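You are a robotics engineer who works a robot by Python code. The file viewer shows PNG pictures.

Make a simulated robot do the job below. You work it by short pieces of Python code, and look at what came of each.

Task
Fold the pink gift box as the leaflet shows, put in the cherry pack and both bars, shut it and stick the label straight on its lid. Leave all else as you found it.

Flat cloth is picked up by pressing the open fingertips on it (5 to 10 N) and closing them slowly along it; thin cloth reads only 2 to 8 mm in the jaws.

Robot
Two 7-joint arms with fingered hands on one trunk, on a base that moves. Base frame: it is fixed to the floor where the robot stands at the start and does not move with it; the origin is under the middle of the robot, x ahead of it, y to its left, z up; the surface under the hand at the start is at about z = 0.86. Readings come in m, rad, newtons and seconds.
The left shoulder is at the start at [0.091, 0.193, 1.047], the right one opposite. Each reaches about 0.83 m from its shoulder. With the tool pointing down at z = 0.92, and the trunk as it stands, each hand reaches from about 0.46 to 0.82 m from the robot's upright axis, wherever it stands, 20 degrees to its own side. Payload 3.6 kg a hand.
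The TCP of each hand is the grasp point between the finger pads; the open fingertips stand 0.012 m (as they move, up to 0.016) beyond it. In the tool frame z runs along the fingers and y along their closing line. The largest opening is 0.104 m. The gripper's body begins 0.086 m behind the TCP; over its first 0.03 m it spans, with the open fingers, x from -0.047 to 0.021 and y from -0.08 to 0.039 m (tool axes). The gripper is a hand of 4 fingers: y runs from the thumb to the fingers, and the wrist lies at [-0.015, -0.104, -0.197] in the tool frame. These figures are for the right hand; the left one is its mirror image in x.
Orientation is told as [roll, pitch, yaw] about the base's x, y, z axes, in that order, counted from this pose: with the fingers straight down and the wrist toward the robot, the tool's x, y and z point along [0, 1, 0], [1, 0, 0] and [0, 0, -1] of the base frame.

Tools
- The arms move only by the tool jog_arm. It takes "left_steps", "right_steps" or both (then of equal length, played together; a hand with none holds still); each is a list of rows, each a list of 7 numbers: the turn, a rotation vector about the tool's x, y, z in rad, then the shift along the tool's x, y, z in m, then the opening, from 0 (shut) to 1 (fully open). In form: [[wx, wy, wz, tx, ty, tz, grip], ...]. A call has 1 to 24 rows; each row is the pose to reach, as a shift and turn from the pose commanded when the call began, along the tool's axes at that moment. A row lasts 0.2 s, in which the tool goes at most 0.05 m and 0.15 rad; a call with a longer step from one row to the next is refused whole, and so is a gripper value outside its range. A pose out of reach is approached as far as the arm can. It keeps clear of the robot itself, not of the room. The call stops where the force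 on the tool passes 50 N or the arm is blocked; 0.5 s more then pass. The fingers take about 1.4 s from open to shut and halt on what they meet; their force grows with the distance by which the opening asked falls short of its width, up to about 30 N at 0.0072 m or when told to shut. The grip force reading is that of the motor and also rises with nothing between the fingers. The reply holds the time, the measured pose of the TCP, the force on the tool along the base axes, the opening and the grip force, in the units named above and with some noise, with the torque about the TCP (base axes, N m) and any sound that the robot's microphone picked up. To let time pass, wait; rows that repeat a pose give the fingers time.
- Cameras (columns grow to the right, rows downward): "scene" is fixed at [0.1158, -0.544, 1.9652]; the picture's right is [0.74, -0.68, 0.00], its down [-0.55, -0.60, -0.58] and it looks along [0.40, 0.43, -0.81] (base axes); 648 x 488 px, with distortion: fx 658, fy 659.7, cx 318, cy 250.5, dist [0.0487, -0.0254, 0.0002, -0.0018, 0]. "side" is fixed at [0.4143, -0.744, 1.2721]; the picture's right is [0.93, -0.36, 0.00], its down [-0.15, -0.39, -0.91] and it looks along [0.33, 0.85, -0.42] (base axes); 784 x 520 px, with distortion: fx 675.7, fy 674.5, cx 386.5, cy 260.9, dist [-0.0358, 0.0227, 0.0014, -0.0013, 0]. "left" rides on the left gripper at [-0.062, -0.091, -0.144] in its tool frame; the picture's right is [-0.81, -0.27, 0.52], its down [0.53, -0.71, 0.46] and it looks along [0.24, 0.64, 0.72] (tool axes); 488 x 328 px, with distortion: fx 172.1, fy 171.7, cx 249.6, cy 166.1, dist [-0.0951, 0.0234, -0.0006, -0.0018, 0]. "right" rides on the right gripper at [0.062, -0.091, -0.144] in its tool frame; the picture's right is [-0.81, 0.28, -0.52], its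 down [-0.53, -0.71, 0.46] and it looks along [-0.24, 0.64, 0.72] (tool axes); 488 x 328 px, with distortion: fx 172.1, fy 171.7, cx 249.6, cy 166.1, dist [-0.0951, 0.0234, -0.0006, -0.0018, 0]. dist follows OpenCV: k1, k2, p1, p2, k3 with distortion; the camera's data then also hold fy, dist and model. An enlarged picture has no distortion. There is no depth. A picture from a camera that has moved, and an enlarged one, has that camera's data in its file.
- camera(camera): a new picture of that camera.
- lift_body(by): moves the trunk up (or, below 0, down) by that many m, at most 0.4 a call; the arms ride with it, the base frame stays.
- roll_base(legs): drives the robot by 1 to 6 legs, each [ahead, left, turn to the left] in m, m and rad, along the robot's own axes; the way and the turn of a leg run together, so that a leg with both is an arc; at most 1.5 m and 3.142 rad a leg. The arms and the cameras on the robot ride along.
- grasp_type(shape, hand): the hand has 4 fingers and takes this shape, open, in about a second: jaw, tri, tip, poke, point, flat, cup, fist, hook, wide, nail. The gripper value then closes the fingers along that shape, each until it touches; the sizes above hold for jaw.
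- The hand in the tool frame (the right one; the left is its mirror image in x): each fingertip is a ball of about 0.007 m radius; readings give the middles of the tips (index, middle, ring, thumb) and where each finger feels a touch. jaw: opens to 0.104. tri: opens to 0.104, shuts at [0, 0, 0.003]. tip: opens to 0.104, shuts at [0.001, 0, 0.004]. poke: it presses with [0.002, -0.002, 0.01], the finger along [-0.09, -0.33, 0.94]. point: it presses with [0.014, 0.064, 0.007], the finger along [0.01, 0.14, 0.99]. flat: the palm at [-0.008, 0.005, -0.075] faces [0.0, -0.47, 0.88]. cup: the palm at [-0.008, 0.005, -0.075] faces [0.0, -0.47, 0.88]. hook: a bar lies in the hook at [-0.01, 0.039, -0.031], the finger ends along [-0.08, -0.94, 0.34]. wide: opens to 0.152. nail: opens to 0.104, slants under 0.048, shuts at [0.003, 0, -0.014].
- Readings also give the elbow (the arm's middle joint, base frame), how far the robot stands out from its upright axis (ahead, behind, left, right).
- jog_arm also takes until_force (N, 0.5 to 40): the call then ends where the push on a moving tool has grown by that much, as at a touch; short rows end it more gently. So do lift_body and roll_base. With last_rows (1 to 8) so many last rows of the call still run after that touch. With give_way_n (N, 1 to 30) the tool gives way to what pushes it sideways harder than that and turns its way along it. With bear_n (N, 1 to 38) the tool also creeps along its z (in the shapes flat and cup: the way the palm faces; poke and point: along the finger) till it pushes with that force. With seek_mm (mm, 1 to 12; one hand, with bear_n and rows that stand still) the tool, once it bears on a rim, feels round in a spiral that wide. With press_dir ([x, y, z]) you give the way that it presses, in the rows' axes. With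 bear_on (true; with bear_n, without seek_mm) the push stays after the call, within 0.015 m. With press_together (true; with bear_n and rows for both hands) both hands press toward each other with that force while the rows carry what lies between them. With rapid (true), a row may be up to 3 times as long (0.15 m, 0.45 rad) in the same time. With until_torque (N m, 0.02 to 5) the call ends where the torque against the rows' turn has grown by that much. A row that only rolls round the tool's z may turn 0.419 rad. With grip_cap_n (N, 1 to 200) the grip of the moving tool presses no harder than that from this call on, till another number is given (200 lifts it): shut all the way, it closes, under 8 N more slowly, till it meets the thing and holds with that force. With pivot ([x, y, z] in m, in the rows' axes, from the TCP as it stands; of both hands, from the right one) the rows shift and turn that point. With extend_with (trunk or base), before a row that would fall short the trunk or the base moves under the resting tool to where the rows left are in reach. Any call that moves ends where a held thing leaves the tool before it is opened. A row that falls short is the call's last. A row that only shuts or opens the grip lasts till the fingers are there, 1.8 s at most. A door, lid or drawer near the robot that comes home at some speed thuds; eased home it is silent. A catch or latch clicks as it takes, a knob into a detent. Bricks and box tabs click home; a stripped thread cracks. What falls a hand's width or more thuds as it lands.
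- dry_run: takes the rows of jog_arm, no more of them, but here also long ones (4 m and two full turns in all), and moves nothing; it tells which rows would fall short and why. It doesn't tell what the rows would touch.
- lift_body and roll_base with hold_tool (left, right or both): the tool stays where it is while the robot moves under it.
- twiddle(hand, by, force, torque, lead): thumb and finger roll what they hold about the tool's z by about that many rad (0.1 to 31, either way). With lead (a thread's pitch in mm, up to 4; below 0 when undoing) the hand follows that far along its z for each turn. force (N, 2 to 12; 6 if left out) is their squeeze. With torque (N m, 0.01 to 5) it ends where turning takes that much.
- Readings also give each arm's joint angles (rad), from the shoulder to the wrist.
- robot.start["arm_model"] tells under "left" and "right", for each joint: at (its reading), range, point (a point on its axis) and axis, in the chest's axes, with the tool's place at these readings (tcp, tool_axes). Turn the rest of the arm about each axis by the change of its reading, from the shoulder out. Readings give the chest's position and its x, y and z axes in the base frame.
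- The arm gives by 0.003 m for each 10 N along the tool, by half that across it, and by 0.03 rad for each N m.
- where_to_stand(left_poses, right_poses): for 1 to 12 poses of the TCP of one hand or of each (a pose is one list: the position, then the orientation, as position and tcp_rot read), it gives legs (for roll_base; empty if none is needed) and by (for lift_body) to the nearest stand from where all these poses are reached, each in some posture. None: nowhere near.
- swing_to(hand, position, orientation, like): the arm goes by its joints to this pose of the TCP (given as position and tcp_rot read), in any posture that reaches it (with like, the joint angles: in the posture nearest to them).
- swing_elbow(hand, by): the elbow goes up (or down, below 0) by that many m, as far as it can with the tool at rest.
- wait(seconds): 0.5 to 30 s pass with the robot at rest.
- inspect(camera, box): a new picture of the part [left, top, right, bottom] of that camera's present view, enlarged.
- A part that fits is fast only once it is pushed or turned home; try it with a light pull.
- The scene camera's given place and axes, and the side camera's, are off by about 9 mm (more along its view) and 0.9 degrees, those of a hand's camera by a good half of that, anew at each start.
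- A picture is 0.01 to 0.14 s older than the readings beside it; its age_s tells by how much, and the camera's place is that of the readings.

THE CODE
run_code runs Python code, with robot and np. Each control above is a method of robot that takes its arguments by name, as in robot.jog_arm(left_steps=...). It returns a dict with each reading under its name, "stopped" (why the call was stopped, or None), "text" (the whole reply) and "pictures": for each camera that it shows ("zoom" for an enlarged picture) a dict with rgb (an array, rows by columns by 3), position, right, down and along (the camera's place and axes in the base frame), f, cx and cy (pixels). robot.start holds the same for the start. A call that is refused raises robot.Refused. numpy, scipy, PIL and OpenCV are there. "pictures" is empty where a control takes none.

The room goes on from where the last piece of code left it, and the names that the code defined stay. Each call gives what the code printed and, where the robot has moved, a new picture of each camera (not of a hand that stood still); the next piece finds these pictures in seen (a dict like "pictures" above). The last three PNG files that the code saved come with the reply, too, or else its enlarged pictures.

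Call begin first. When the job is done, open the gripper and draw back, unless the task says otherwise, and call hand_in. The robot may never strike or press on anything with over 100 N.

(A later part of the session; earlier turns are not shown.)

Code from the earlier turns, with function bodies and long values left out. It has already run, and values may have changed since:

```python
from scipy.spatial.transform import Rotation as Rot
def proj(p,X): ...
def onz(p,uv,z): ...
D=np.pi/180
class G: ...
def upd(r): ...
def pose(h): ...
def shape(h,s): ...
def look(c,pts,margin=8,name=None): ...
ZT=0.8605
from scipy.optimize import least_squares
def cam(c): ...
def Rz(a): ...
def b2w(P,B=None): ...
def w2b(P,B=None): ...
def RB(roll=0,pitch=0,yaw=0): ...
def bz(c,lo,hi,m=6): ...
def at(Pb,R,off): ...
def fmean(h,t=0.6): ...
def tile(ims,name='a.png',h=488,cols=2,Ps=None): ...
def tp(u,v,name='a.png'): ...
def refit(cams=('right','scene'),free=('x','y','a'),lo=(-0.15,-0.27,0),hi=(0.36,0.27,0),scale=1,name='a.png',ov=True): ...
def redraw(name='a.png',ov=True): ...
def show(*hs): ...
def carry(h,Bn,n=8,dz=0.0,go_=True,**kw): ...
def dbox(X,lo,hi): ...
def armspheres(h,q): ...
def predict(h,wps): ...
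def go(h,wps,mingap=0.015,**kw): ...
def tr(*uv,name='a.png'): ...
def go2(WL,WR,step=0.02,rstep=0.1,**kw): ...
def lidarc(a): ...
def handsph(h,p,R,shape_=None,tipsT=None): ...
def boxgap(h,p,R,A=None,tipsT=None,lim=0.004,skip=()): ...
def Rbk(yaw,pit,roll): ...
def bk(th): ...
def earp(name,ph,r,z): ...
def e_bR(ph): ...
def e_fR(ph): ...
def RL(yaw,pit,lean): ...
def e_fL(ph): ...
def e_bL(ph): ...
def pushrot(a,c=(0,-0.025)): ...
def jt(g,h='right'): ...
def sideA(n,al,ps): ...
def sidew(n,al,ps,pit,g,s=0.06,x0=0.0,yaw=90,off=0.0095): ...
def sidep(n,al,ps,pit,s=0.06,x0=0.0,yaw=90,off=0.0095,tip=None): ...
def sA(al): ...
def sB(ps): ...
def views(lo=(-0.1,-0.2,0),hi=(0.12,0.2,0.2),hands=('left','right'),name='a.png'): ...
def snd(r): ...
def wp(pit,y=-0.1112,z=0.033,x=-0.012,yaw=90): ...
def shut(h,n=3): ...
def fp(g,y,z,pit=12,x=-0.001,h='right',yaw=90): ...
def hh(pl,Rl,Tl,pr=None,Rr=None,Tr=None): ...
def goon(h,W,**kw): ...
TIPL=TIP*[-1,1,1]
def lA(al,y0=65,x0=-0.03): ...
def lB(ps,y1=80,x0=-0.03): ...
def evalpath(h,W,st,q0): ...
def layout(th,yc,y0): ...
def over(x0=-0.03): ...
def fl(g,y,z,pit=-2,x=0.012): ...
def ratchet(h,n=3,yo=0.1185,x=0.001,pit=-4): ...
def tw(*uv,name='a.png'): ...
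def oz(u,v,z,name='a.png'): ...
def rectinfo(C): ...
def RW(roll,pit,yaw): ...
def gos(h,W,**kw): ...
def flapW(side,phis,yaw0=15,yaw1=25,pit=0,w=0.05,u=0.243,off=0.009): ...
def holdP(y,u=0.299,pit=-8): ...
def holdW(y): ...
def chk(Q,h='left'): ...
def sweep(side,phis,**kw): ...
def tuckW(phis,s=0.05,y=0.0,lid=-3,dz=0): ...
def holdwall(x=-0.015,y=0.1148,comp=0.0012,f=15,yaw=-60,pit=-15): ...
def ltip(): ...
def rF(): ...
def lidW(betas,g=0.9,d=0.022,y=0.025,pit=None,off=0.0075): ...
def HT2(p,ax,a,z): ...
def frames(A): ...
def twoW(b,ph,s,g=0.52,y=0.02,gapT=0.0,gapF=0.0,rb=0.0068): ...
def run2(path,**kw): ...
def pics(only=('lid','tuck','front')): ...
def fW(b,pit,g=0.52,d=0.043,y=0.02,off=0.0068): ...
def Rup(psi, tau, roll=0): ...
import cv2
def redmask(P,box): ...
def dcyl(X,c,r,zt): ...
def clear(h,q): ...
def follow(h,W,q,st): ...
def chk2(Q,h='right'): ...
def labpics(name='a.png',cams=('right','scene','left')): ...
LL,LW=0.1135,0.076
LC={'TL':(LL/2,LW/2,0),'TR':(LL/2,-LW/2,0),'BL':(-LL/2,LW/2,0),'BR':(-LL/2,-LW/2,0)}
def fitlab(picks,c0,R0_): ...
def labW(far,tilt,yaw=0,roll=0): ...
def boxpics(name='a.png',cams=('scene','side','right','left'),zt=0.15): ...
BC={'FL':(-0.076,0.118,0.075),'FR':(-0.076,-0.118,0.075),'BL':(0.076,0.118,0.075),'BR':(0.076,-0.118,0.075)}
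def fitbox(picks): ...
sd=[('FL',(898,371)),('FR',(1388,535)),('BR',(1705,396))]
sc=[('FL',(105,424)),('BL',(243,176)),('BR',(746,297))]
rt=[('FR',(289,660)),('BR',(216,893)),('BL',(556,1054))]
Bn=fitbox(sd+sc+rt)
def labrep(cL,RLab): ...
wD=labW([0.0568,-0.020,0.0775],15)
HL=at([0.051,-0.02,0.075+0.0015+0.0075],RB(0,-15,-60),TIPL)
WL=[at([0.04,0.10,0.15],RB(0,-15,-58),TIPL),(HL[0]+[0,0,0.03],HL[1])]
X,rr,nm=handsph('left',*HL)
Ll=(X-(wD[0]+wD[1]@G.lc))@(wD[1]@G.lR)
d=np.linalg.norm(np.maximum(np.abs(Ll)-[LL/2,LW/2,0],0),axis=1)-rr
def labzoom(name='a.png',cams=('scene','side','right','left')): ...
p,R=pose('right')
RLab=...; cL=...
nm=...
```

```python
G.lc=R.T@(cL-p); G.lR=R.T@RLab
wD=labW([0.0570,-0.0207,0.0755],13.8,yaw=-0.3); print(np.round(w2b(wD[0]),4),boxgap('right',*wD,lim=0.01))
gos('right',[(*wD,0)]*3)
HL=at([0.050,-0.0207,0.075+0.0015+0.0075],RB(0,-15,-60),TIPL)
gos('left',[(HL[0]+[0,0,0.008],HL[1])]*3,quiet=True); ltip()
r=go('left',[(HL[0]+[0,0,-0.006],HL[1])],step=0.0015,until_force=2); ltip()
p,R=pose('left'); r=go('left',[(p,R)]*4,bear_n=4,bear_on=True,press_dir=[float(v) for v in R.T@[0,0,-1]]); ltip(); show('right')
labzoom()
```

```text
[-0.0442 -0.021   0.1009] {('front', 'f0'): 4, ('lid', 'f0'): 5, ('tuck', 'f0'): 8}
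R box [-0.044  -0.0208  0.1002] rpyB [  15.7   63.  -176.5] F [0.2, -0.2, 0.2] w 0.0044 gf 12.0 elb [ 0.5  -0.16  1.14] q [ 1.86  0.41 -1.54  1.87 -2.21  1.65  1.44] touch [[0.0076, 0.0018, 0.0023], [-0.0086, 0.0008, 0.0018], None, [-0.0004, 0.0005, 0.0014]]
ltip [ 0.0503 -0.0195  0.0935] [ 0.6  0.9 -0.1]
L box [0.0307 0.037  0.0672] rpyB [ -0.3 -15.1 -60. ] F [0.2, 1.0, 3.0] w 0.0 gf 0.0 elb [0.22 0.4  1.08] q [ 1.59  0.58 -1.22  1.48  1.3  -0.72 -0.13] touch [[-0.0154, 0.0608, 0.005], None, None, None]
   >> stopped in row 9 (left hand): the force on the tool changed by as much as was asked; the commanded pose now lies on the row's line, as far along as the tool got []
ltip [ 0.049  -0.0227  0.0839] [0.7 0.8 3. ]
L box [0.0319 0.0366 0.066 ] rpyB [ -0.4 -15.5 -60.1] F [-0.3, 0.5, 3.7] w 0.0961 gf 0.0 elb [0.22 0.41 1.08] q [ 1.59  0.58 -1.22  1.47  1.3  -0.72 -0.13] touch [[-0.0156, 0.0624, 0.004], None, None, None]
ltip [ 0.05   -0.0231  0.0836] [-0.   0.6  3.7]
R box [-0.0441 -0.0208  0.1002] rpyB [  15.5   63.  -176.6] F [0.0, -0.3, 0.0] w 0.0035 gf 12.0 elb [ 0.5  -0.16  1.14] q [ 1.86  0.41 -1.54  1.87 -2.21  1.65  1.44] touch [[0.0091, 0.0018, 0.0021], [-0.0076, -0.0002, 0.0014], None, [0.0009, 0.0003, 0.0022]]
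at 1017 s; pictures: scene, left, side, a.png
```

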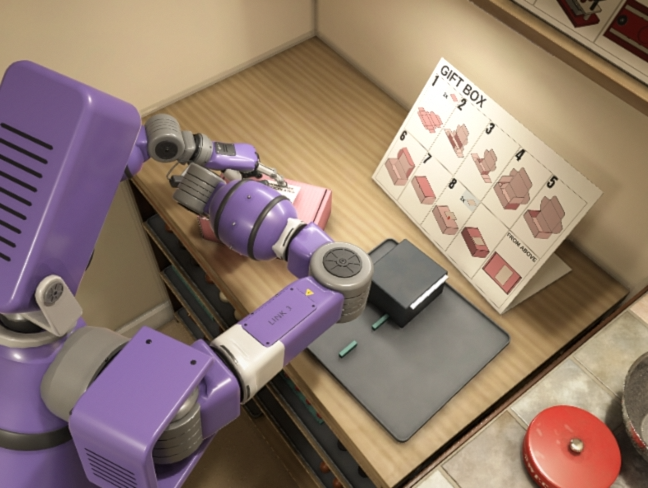

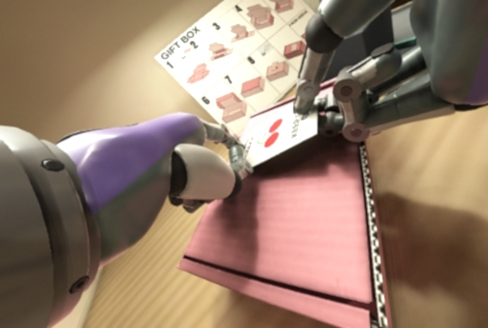

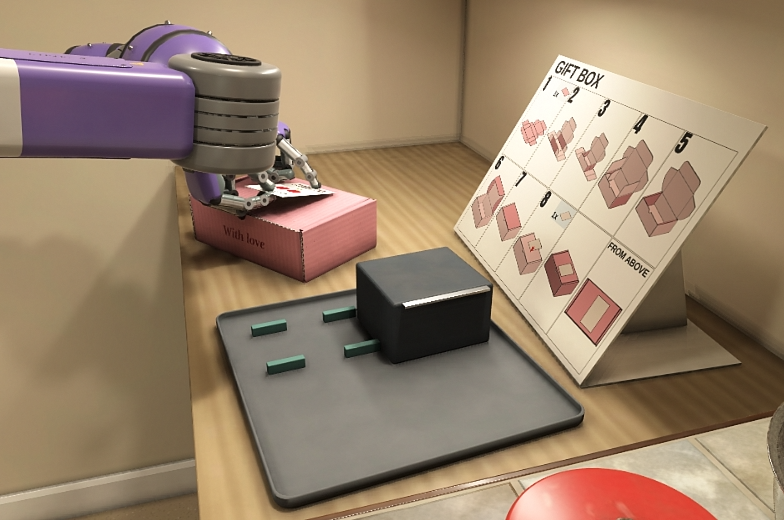

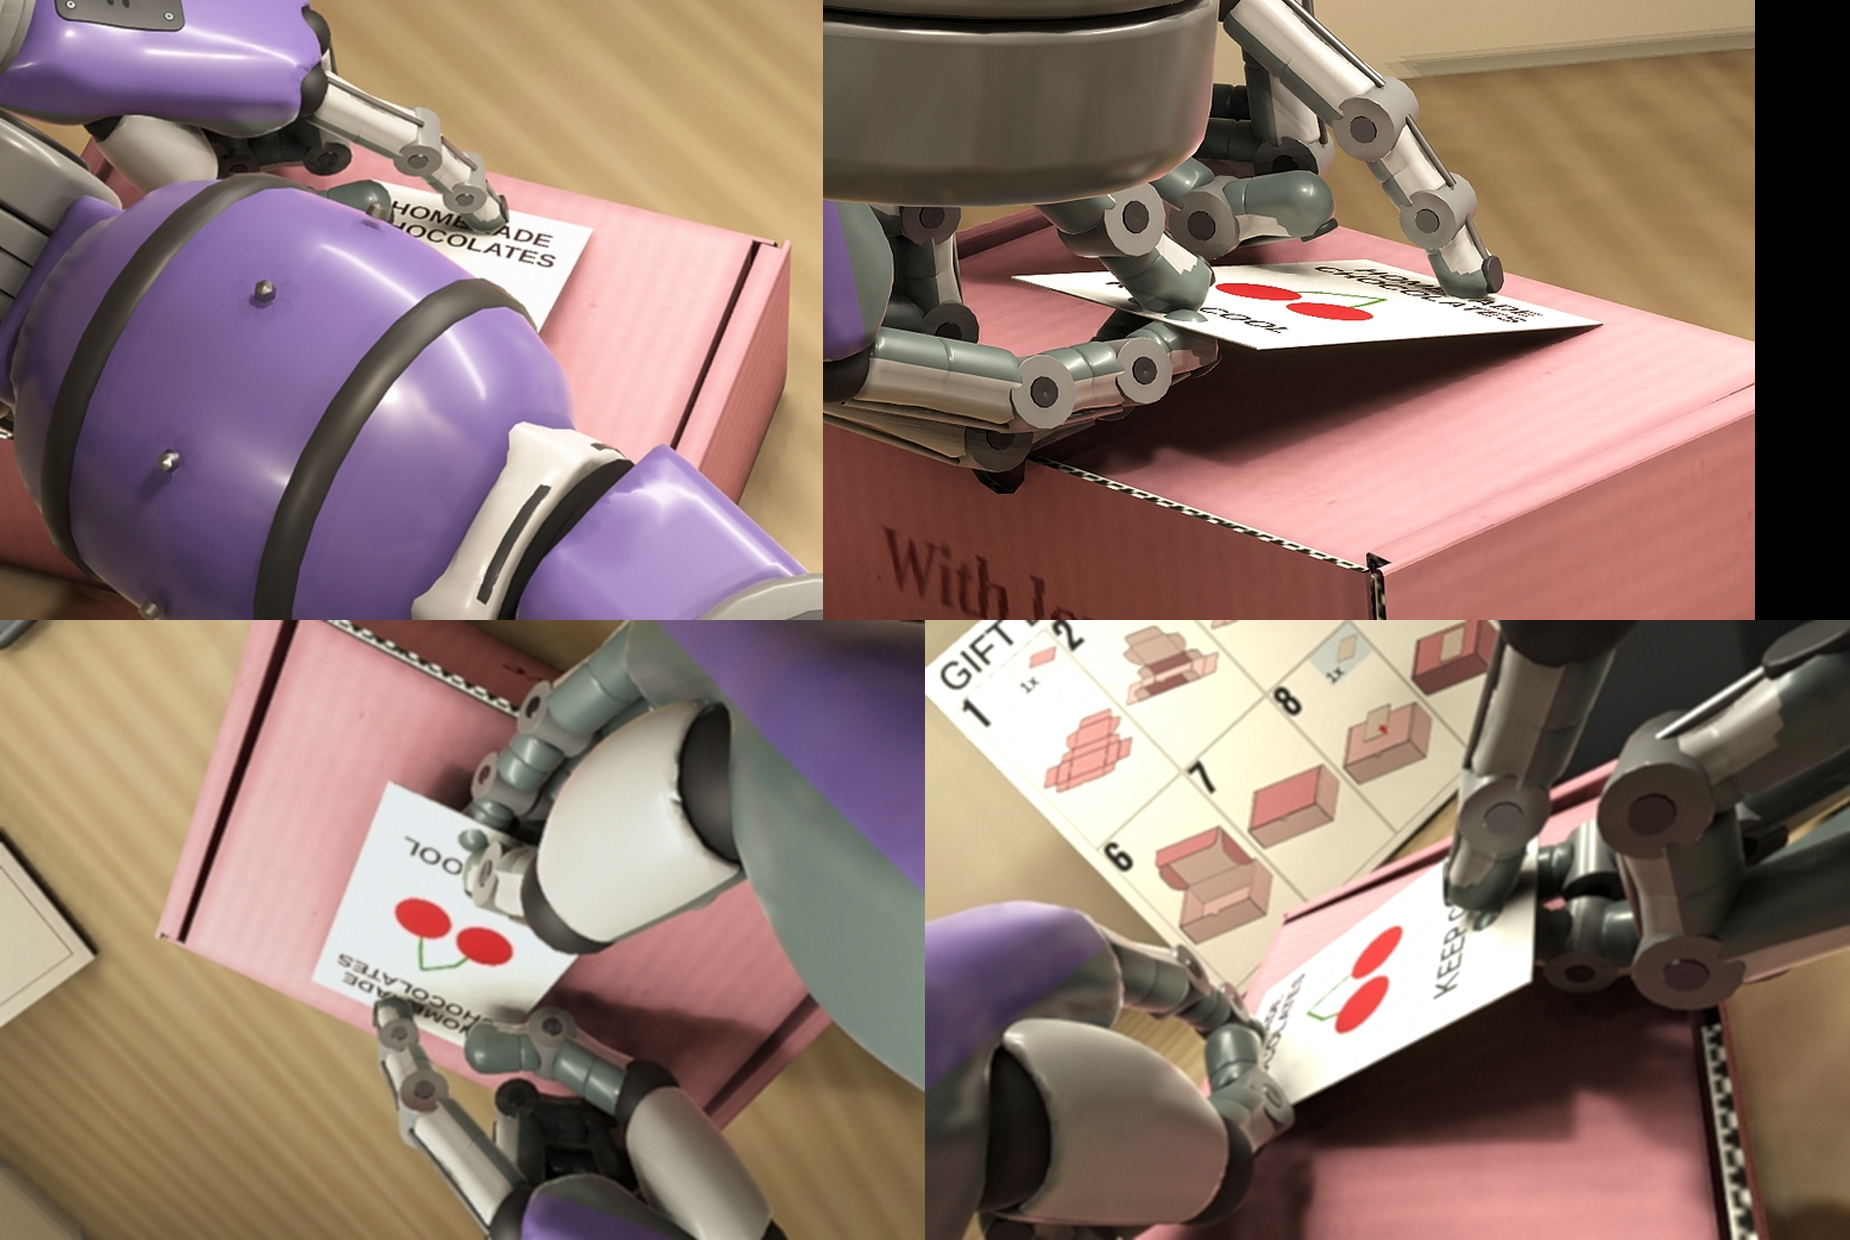

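```python
p,R=pose('right'); bx=Rz(G.B[2])@[1,0,0]
r=go('right',[(p+[0,0,0.002],R,0.09),(p+[0,0,0.004],R,0.14),(p+[0,0,0.004],R,0.14)]); print(G.st['right_fingertips']); ltip()
r=goon('right',[(p+[0,0,0.004]-bx*0.03,R,0.14)],step=0.002); ltip(); print(snd(r))
r=goon('right',[(p+[0,0,0.015]-bx*0.05,R,0.14)],step=0.006); ltip()
labzoom()
```

```text
R box [-0.0432 -0.0201  0.1049] rpyB [  15.6   63.  -176.5] F [0.1, -0.5, -0.4] w 0.0117 gf 0.1 elb [ 0.5  -0.17  1.14] q [ 1.86  0.41 -1.53  1.87 -2.2   1.66  1.44] touch None
[[0.01, 0.0124, 0.0028], [-0.0095, 0.0109, 0.0021], [-0.0252, -0.0047, -0.0661], [0.0003, -0.0103, 0.001]]
ltip [ 0.0509 -0.0232  0.0839] [0.3 2.3 4.5]
R box [-0.0748 -0.0218  0.1051] rpyB [  15.5   63.  -176.5] F [-0.1, -0.5, -0.2] w 0.0134 gf 0.1 elb [ 0.5  -0.18  1.14] q [ 1.85  0.45 -1.53  2.   -2.21  1.71  1.51] touch None
ltip [ 0.0497 -0.0214  0.0788] [-0.2  0.6  2.5]
[]
R box [-0.0948 -0.0199  0.1163] rpyB [  15.5   63.  -176.5] F [-1.1, 0.2, -0.3] w 0.0134 gf 0.0 elb [ 0.5  -0.18  1.14] q [ 1.85  0.46 -1.52  2.07 -2.18  1.76  1.56] touch None
ltip [ 0.0492 -0.021   0.0796] [-0.3  0.9  3.6]
at 1023 s; pictures: scene, right, left, side, a.png
```

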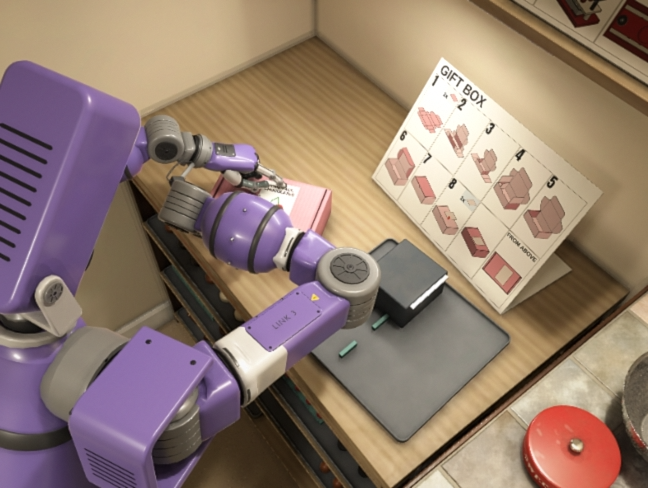

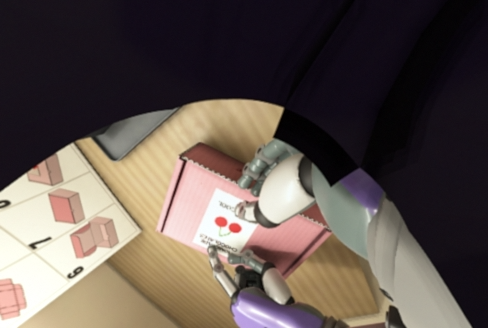

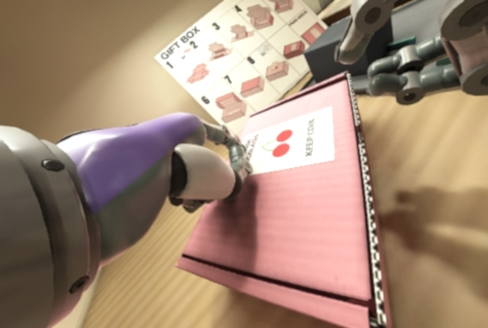

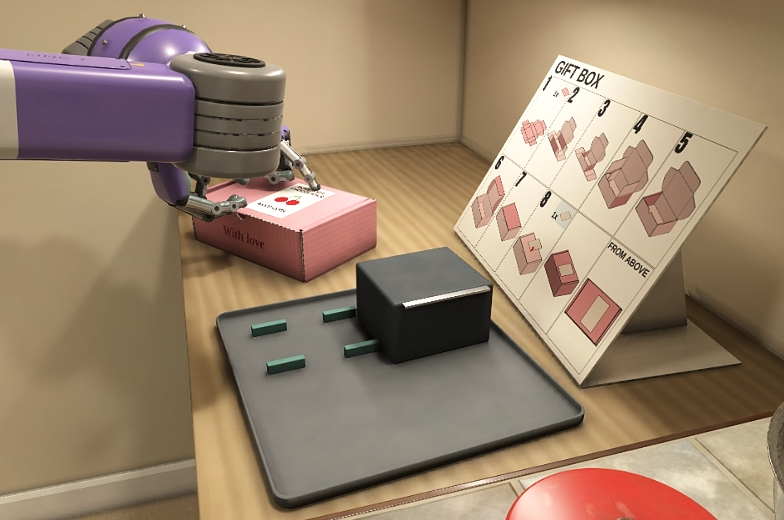

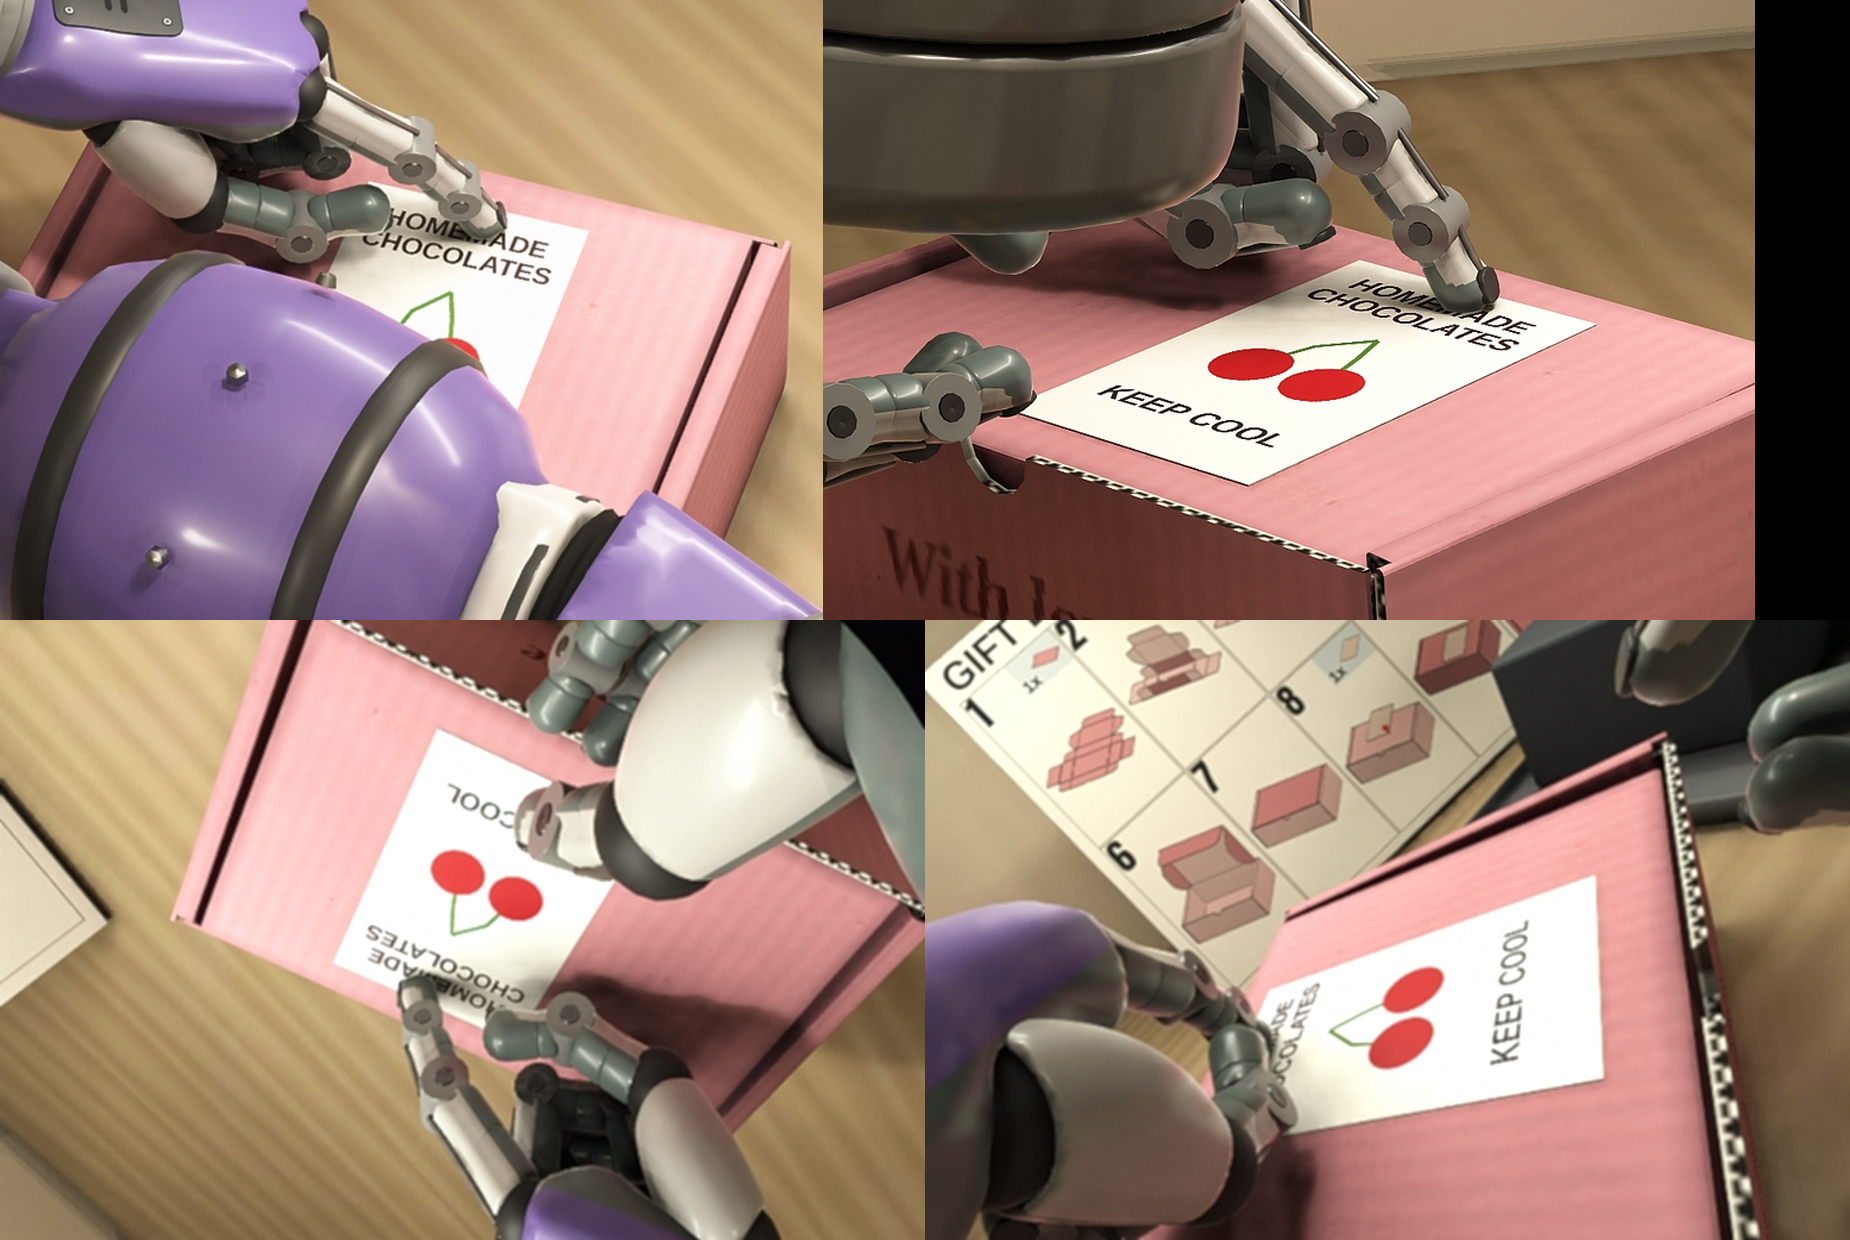

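```python
cL,RLab=fitlab([('TR',(589,230)),('TL',(1360,261)),('TR',(1597,323)),('BR',(1253,485)),('BR',(438,730)),('TR',(332,963)),('BR',(1595,876)),('BL',(1604,1078))],b2w([0,-0.02,0.075]),Rz(G.B[2]))
labrep(cL,RLab)
p,R=pose('right')
W=[(p+[0,0,0.04]+Rz(G.B[2])@[0.01,-0.04,0],Rup(25,14),0.3),(np.array([0.60,-0.02,1.06]),Rup(48,16),0.5),(np.array([0.62,-0.17,1.08]),Rup(65,18),0.5)]
print(predict('right',W),[hh(*pose('left'),None,*w[:2],None) for w in W])
gos('right',W,step=0.02,rstep=0.08); ltip()
```

```text
res [-0.8  1.9 -0.4 -0.6  0.2  0.7 -0.7 -0.3 -3.9  1.2 -2.1  1.7  0.2  1.2  0.4  1.1]
centre [ 0.0001 -0.0184  0.0751] yaw,tilt,roll [ 1.5 -1.9 -0.2]
   TL [0.0559 0.021  0.0768]
   TR [ 0.0578 -0.055   0.0771]
   BL [-0.0575  0.0181  0.0731]
   BR [-0.0556 -0.0579  0.0734]
{'ok': True, 'near': 'tray', 'gap': 0.127, 'margin': 0.17, 'q': array([ 1.98,  1.64, -1.36,  1.98, -1.25,  1.15, -0.44]), 'elb': array([ 0.31, -0.47,  1.2 ])} [(118, 'tip3', 'tip1'), (207, 'f0', 'tip1'), (352, 'f0', 'tip1')]
R box [-0.1641 -0.2971  0.2183] rpyB [  -0.9   71.9 -146. ] F [0.1, -0.4, -0.8] w 0.0505 gf 0.0 elb [ 0.31 -0.47  1.2 ] q [ 1.89  1.65 -1.28  1.98 -1.24  1.15 -0.44] touch None
ltip [ 0.0494 -0.0214  0.0808] [-0.2 -0.6  3.5]
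at 1027 s; pictures: scene, right, left, side
```

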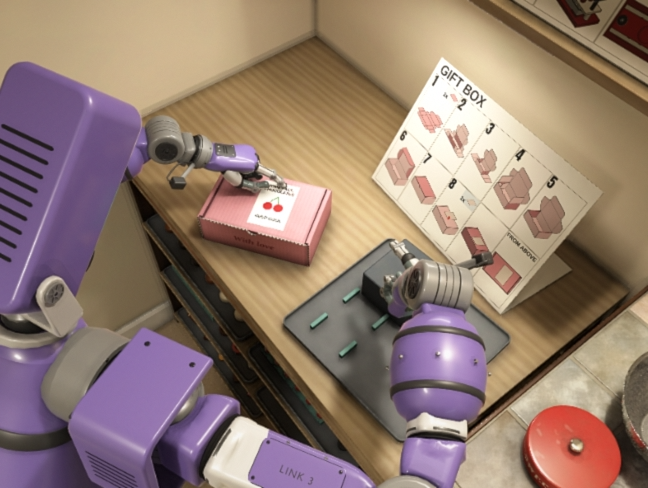

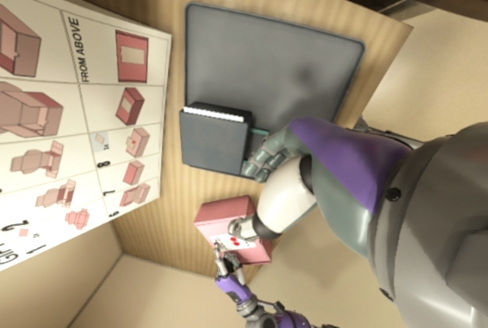

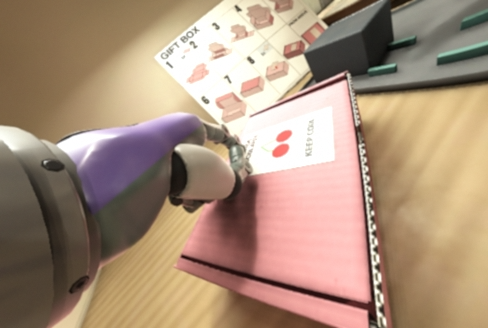

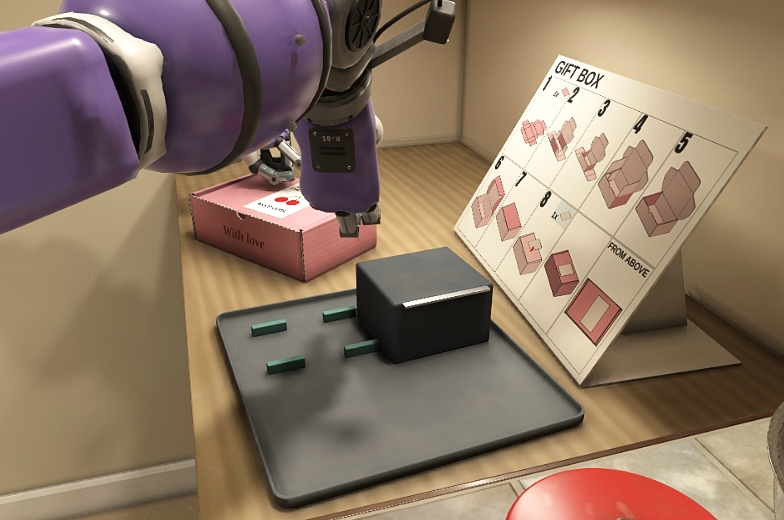

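```python
def liftL(dz=0.02):
    p,R=pose('left'); goon('left',[(p+[0,0,dz],R)],step=0.005,quiet=True); G.cmd={}
def dab(x,y,f=10,hold=8):
    H=at([x,y,0.0755+0.0075],RB(0,-12,-60),TIPL)
    gos('left',[(H[0]+[0,0,0.018],H[1])],quiet=True); gos('left',[(H[0]+[0,0,0.005],H[1])]*2,quiet=True)
    go('left',[(H[0]+[0,0,-0.01],H[1])],step=0.002,until_force=2.5,quiet=True)
    p,R=pose('left'); d=Rz(G.B[2])@[-0.0008,0.0014,0]*f/10
    r=go('left',[(p+d*k,R) for k in [0.4,0.8]+[1]*hold],bear_n=f,press_dir=[float(v) for v in R.T@[0,0,-1]],quiet=True); ltip(); print(snd(r))
    liftL(0.022)
liftL(0.022)
dab(0.0,-0.019,12)
liftL(0.03)
G.Ps=[bz('scene',(-0.085,-0.125,0.07),(0.085,0.125,0.08))]; P=cam('left'); P['cam']='left'; P['tool']=pose('left'); G.Ps.append(P); tile([P['rgb'] for P in G.Ps],h=620,Ps=G.Ps)
```

```text
ltip [-0.0016 -0.0192  0.078 ] [ 0.2  0.5 12.7]
[]
at 1037 s; pictures: scene, left, side, a.png
```

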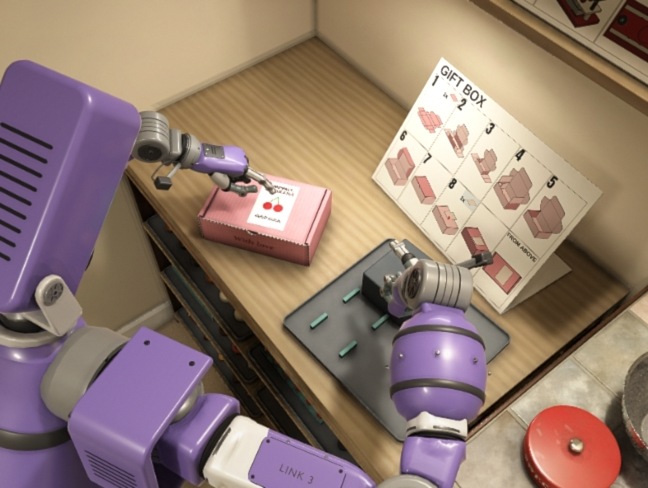

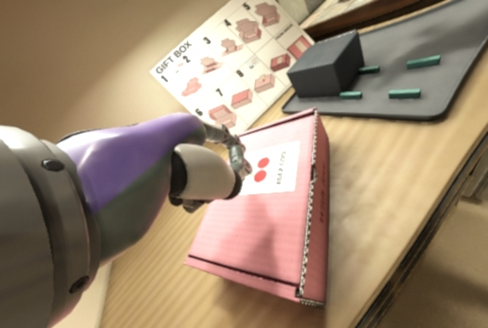

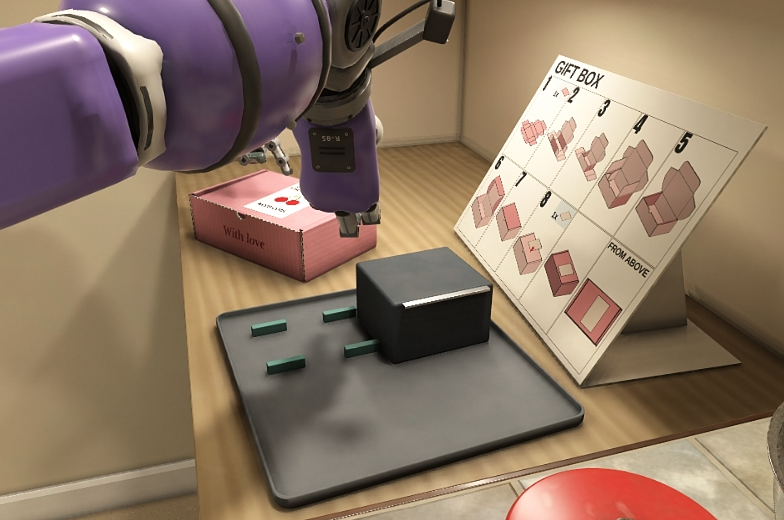

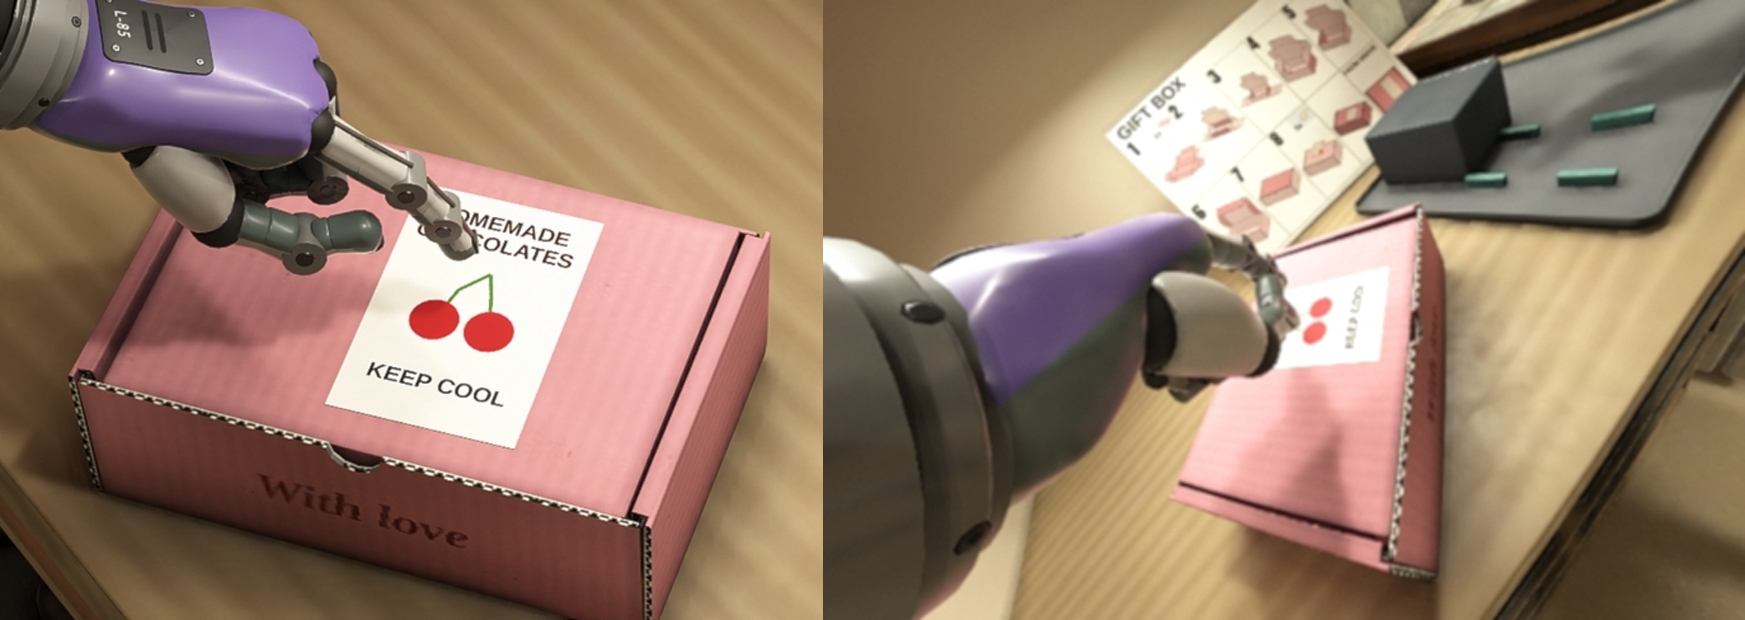

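```python
for x,y in ((0.044,0.008),(0.045,-0.045),(0.0,-0.046),(-0.044,-0.046),(-0.045,-0.019),(-0.045,0.007),(0.0,0.008)):
    dab(x,y,10,hold=5)
gos('left',[at([-0.01,0.10,0.16],RB(0,-15,-55),TIPL),at([-0.01,0.19,0.19],RB(0,-15,-50),TIPL)])
G.Ps=[bz('scene',(-0.085,-0.125,0.07),(0.085,0.125,0.08)),bz('side',(-0.085,-0.125,0.03),(0.085,0.125,0.08))]; tile([P['rgb'] for P in G.Ps],h=680,Ps=G.Ps)
```

```text
ltip [0.046  0.0072 0.0789] [-1.3  1.4  9. ]
[]
ltip [ 0.0458 -0.0457  0.0777] [-1.5  1.  10.7]
[]
ltip [ 0.0007 -0.0461  0.0778] [-1.5  0.9  8.7]
[]
ltip [-0.045  -0.0486  0.0775] [-0.3  2.9  9.1]
[]
ltip [-0.0455 -0.0217  0.0754] [-0.8  0.4  9.7]
[]
ltip [-0.0462  0.0059  0.0765] [-0.1 -0.2  9.2]
[]
ltip [0.0018 0.0065 0.0771] [-0.8  0.8  8.4]
[]
L box [-0.039   0.2444  0.1732] rpyB [ -0.1 -15.5 -50.1] F [-0.5, -0.2, 0.6] w 0.0001 gf 0.0 elb [0.04 0.48 1.14] q [ 1.45  1.25 -0.88  2.    1.52 -0.86 -0.07] touch None
at 1087 s; pictures: scene, left, side, a.png
```

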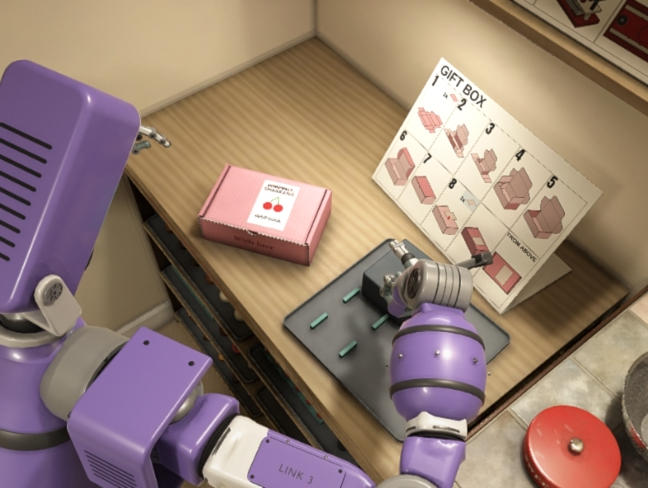

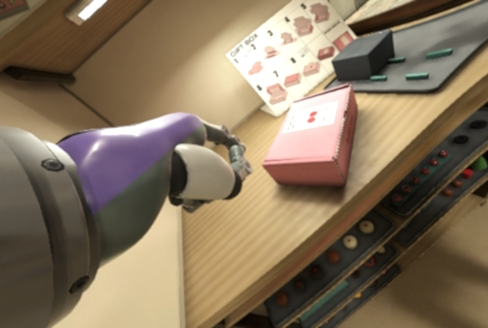

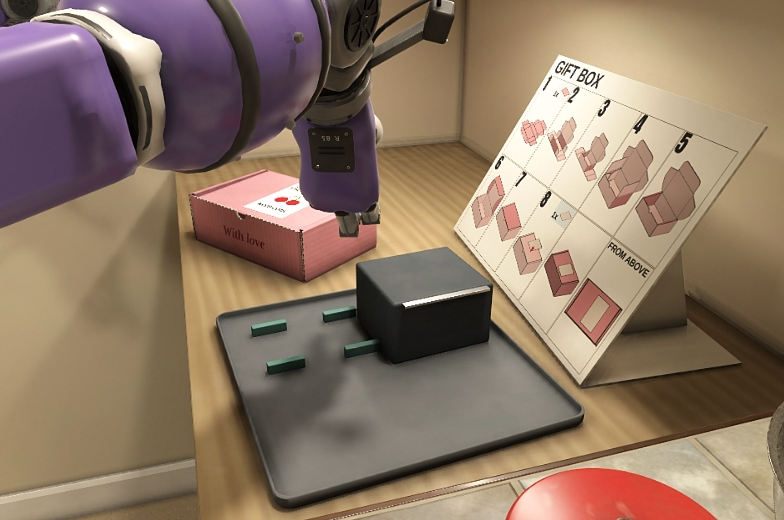

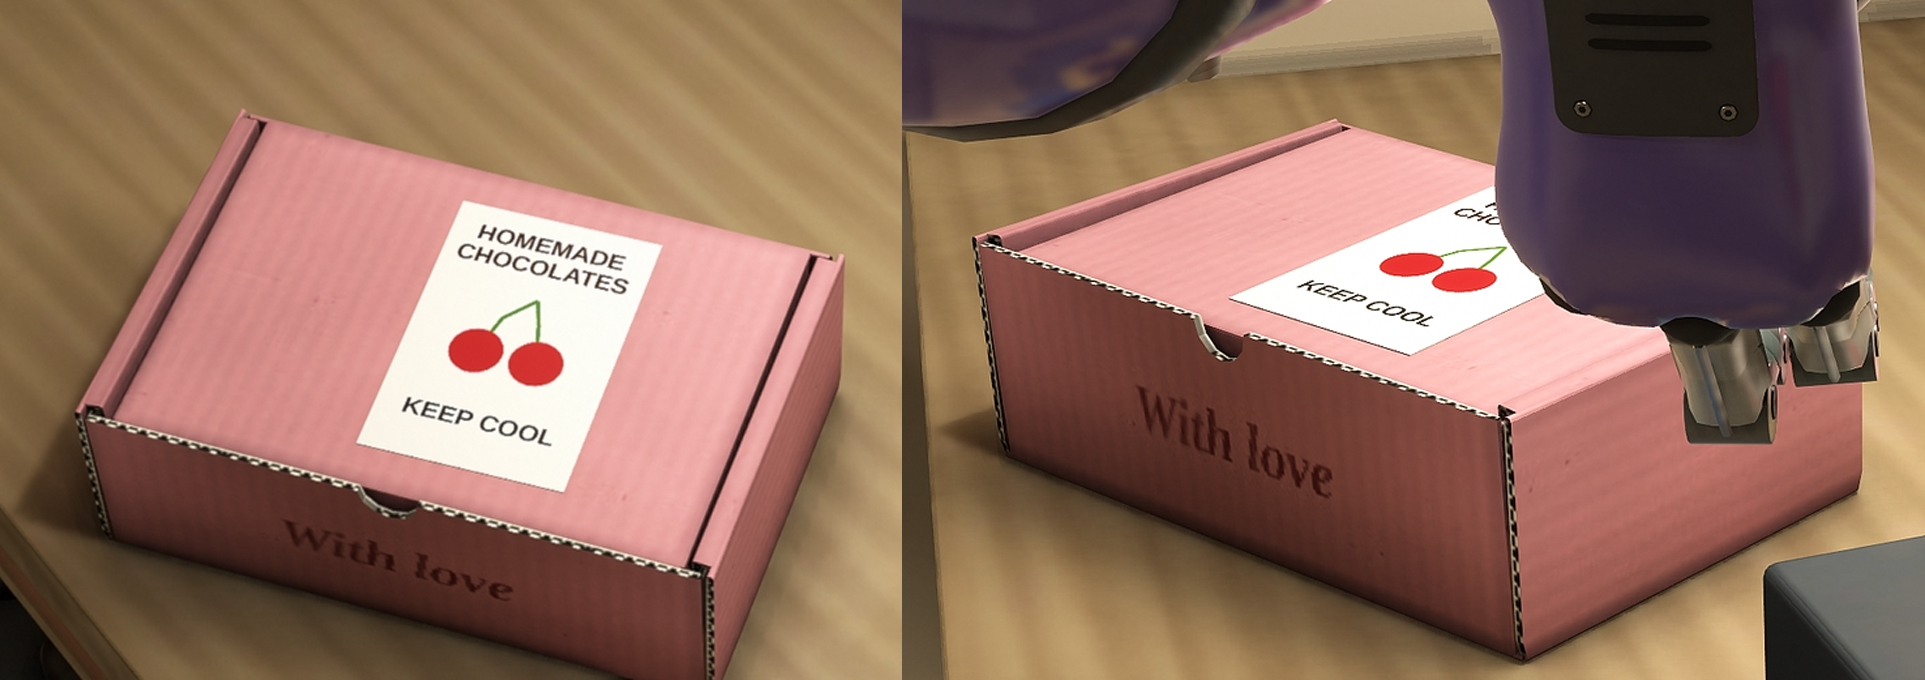

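```python
def labmeas():
    P=bz('scene',(-0.085,-0.125,0.07),(0.085,0.125,0.08)); im=P['rgb'].astype(int)
    m=((im[...,1]>205)&(im[...,2]>195)).astype(np.uint8); m=cv2.morphologyEx(m,cv2.MORPH_CLOSE,np.ones((5,5),np.uint8))
    c=max(cv2.findContours(m,cv2.RETR_EXTERNAL,cv2.CHAIN_APPROX_NONE)[0],key=cv2.contourArea)[:,0].astype(float)
    X=w2b(np.array([onz(P,uv,ZT+0.074) for uv in c[::2]]).reshape(-1,3))[:,:2]
    (cx,cy),(w,h),a=cv2.minAreaRect(np.float32(X*1000)); print('label centre',round(cx,1),round(cy,1),'size',round(w,1),round(h,1),'angle',round((a+45)%90-45,2)); return P
P0=labmeas()
H=at([0.0,-0.018,0.0735+0.0075],RB(0,-12,-60),TIPL)
gos('left',[at([-0.01,0.10,0.16],RB(0,-15,-55),TIPL),(H[0]+[0,0,0.02],H[1])],quiet=True); gos('left',[(H[0]+[0,0,0.005],H[1])]*2,quiet=True)
go('left',[(H[0]+[0,0,-0.01],H[1])],step=0.0015,until_force=2,quiet=True); ltip()
p,R=pose('left'); d=Rz(G.B[2])@[0,-0.008,0]
r=go('left',[(p+d*k,R) for k in [0,0,0,0.15,0.3,0.45,0.6,0.75,0.9,1,1,1]],bear_n=2.5,press_dir=[float(v) for v in R.T@[0,0,-1]]); ltip()
liftL(0.025)
gos('left',[at([-0.01,0.10,0.16],RB(0,-15,-55),TIPL),at([-0.01,0.19,0.19],RB(0,-15,-50),TIPL)],quiet=True)
P1=labmeas()
dif=np.clip(128+2*(P1['rgb'].astype(int)-P0['rgb']),0,255).astype(np.uint8)
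tile([P1['rgb'],dif],h=620)
```

```text
label centre 1.9 -17.8 size 117.4 76.3 angle 1.77
ltip [-0.0005 -0.018   0.0787] [0.4 0.7 0.8]
L box [-0.0191  0.0339  0.0651] rpyB [ -0.2 -12.6 -59.9] F [-0.5, 0.7, 2.0] w 0.0001 gf 0.2 elb [0.21 0.41 1.06] q [ 1.48  0.6  -1.11  1.7   1.08 -0.88  0.07] touch [[-0.0132, 0.0621, 0.0051], None, None, None]
ltip [-0.0003 -0.0263  0.0794] [-0.1  0.9  2. ]
label centre 2.0 -17.8 size 117.5 76.4 angle 1.79
at 1098 s; pictures: scene, side, a.png
```

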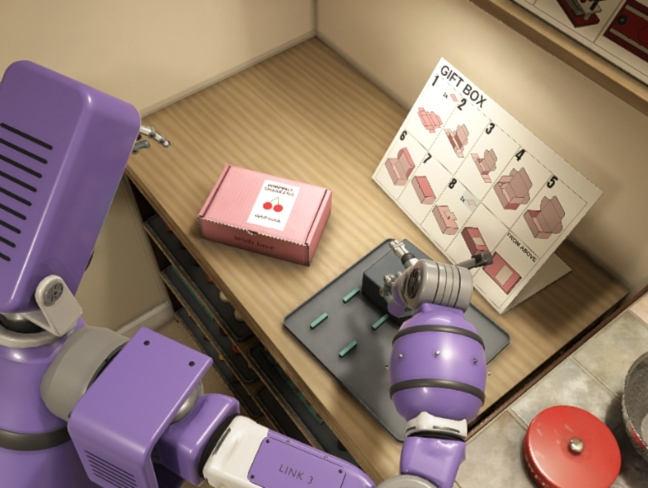

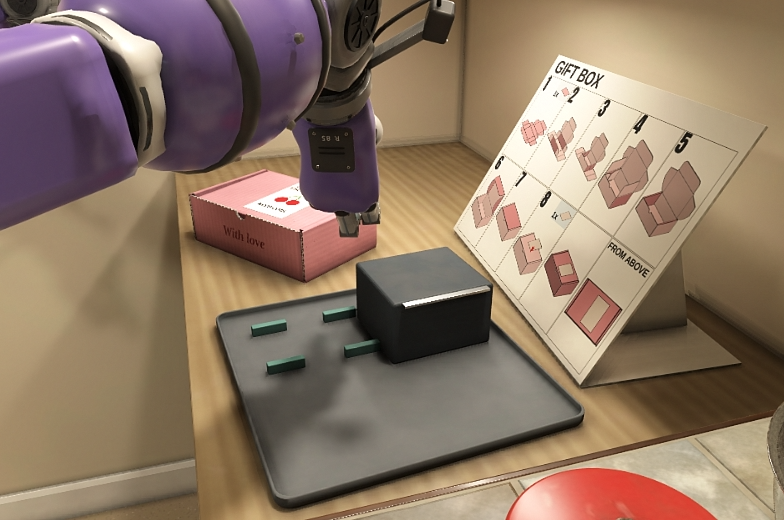

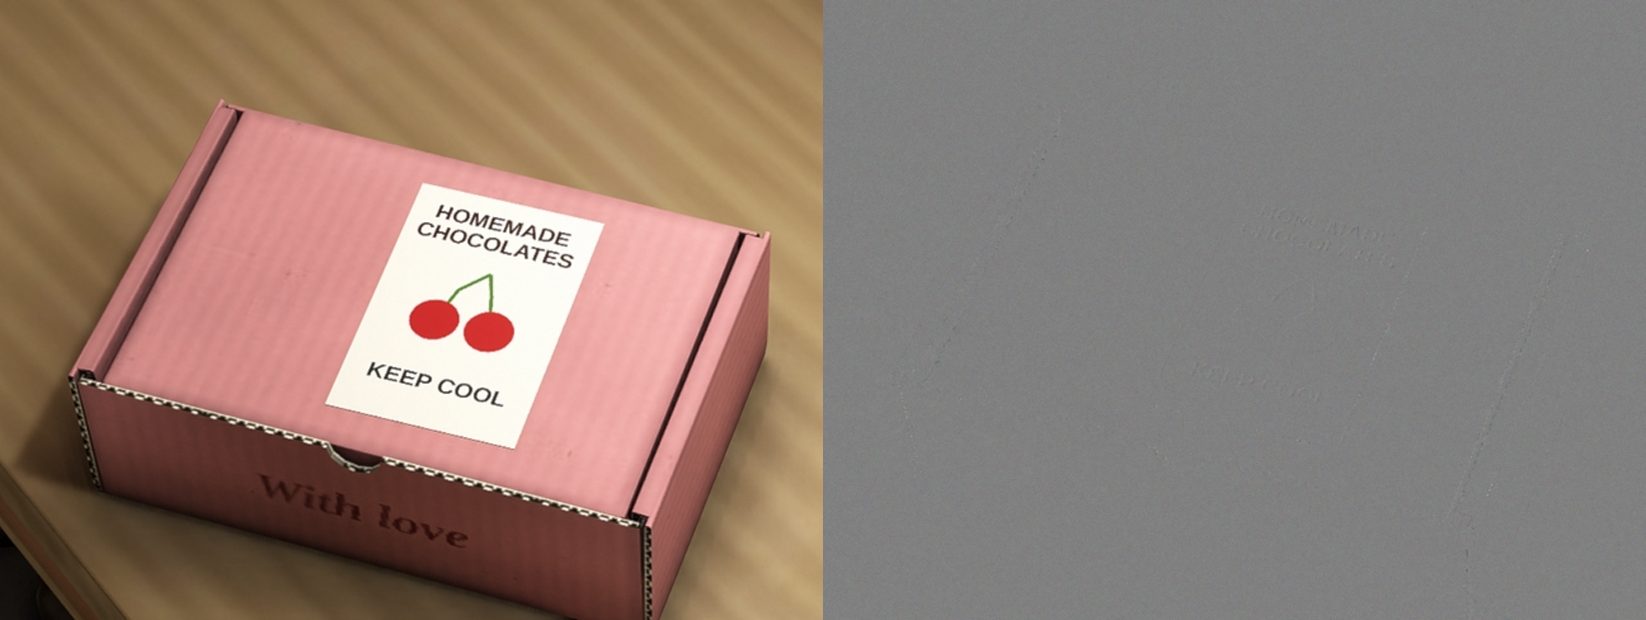

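```python
shape('left','jaw'); 
r=upd(robot.jog_arm(right_steps=[[0,0,0,0,0,0,1.0]],grip_cap_n=200)); G.grip['right']=1.0
shape('right','jaw'); G.cmd={}
p,R=pose('right'); W=[(p+[-0.03,0,0.05],R,1.0)]; print(predict('right',W)); gos('right',W)
r=upd(robot.roll_base(legs=[[-0.06,0,0]])); G.cmd={}; show(); print(G.st['robot x, y, heading'],r['stopped'])
r=upd(robot.wait(seconds=15)); print(snd(r))
P2=labmeas()
S0=robot.start['pictures']
n1=cam('scene'); n2=cam('side')
tile([S0['scene']['rgb'],n1['rgb'],S0['side']['rgb'],n2['rgb']],h=520)
tile([P2['rgb'],bz('side',(-0.085,-0.125,0.0),(0.085,0.125,0.08))['rgb']],'b.png',h=620)
```

```text
{'ok': True, 'near': 'disp', 'gap': 0.176, 'margin': 0.45, 'q': array([ 1.97,  1.69, -1.19,  2.07, -1.19,  1.28, -0.35]), 'elb': array([ 0.3 , -0.48,  1.2 ])}
R box [-0.1929 -0.2832  0.2679] rpyB [  -0.7   71.8 -146.1] F [0.5, -0.2, 0.3] w 0.0981 gf 0.2 elb [ 0.29 -0.48  1.2 ] q [ 1.95  1.7  -1.16  2.07 -1.19  1.28 -0.35] touch None
L box [-0.0976  0.2534  0.1754] rpyB [  0.1 -14.7 -50.1] F [0.6, 0.8, -0.2] w 0.1012 gf 0.0 elb [-0.01  0.46  1.14] q [ 1.44  1.24 -0.85  2.    1.51 -0.89 -0.05] touch None
R box [-0.2508 -0.2746  0.2674] rpyB [  -0.8   71.8 -146.4] F [0.0, 0.3, 0.3] w 0.0981 gf 0.0 elb [ 0.24 -0.5   1.2 ] q [ 1.95  1.7  -1.17  2.06 -1.19  1.28 -0.35] touch None
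[-0.002, -0.0511, 0.383] None
[]
label centre 1.9 -17.8 size 117.5 76.3 angle 1.84
at 1125 s; pictures: scene, right, left, side, a.png, b.png
```

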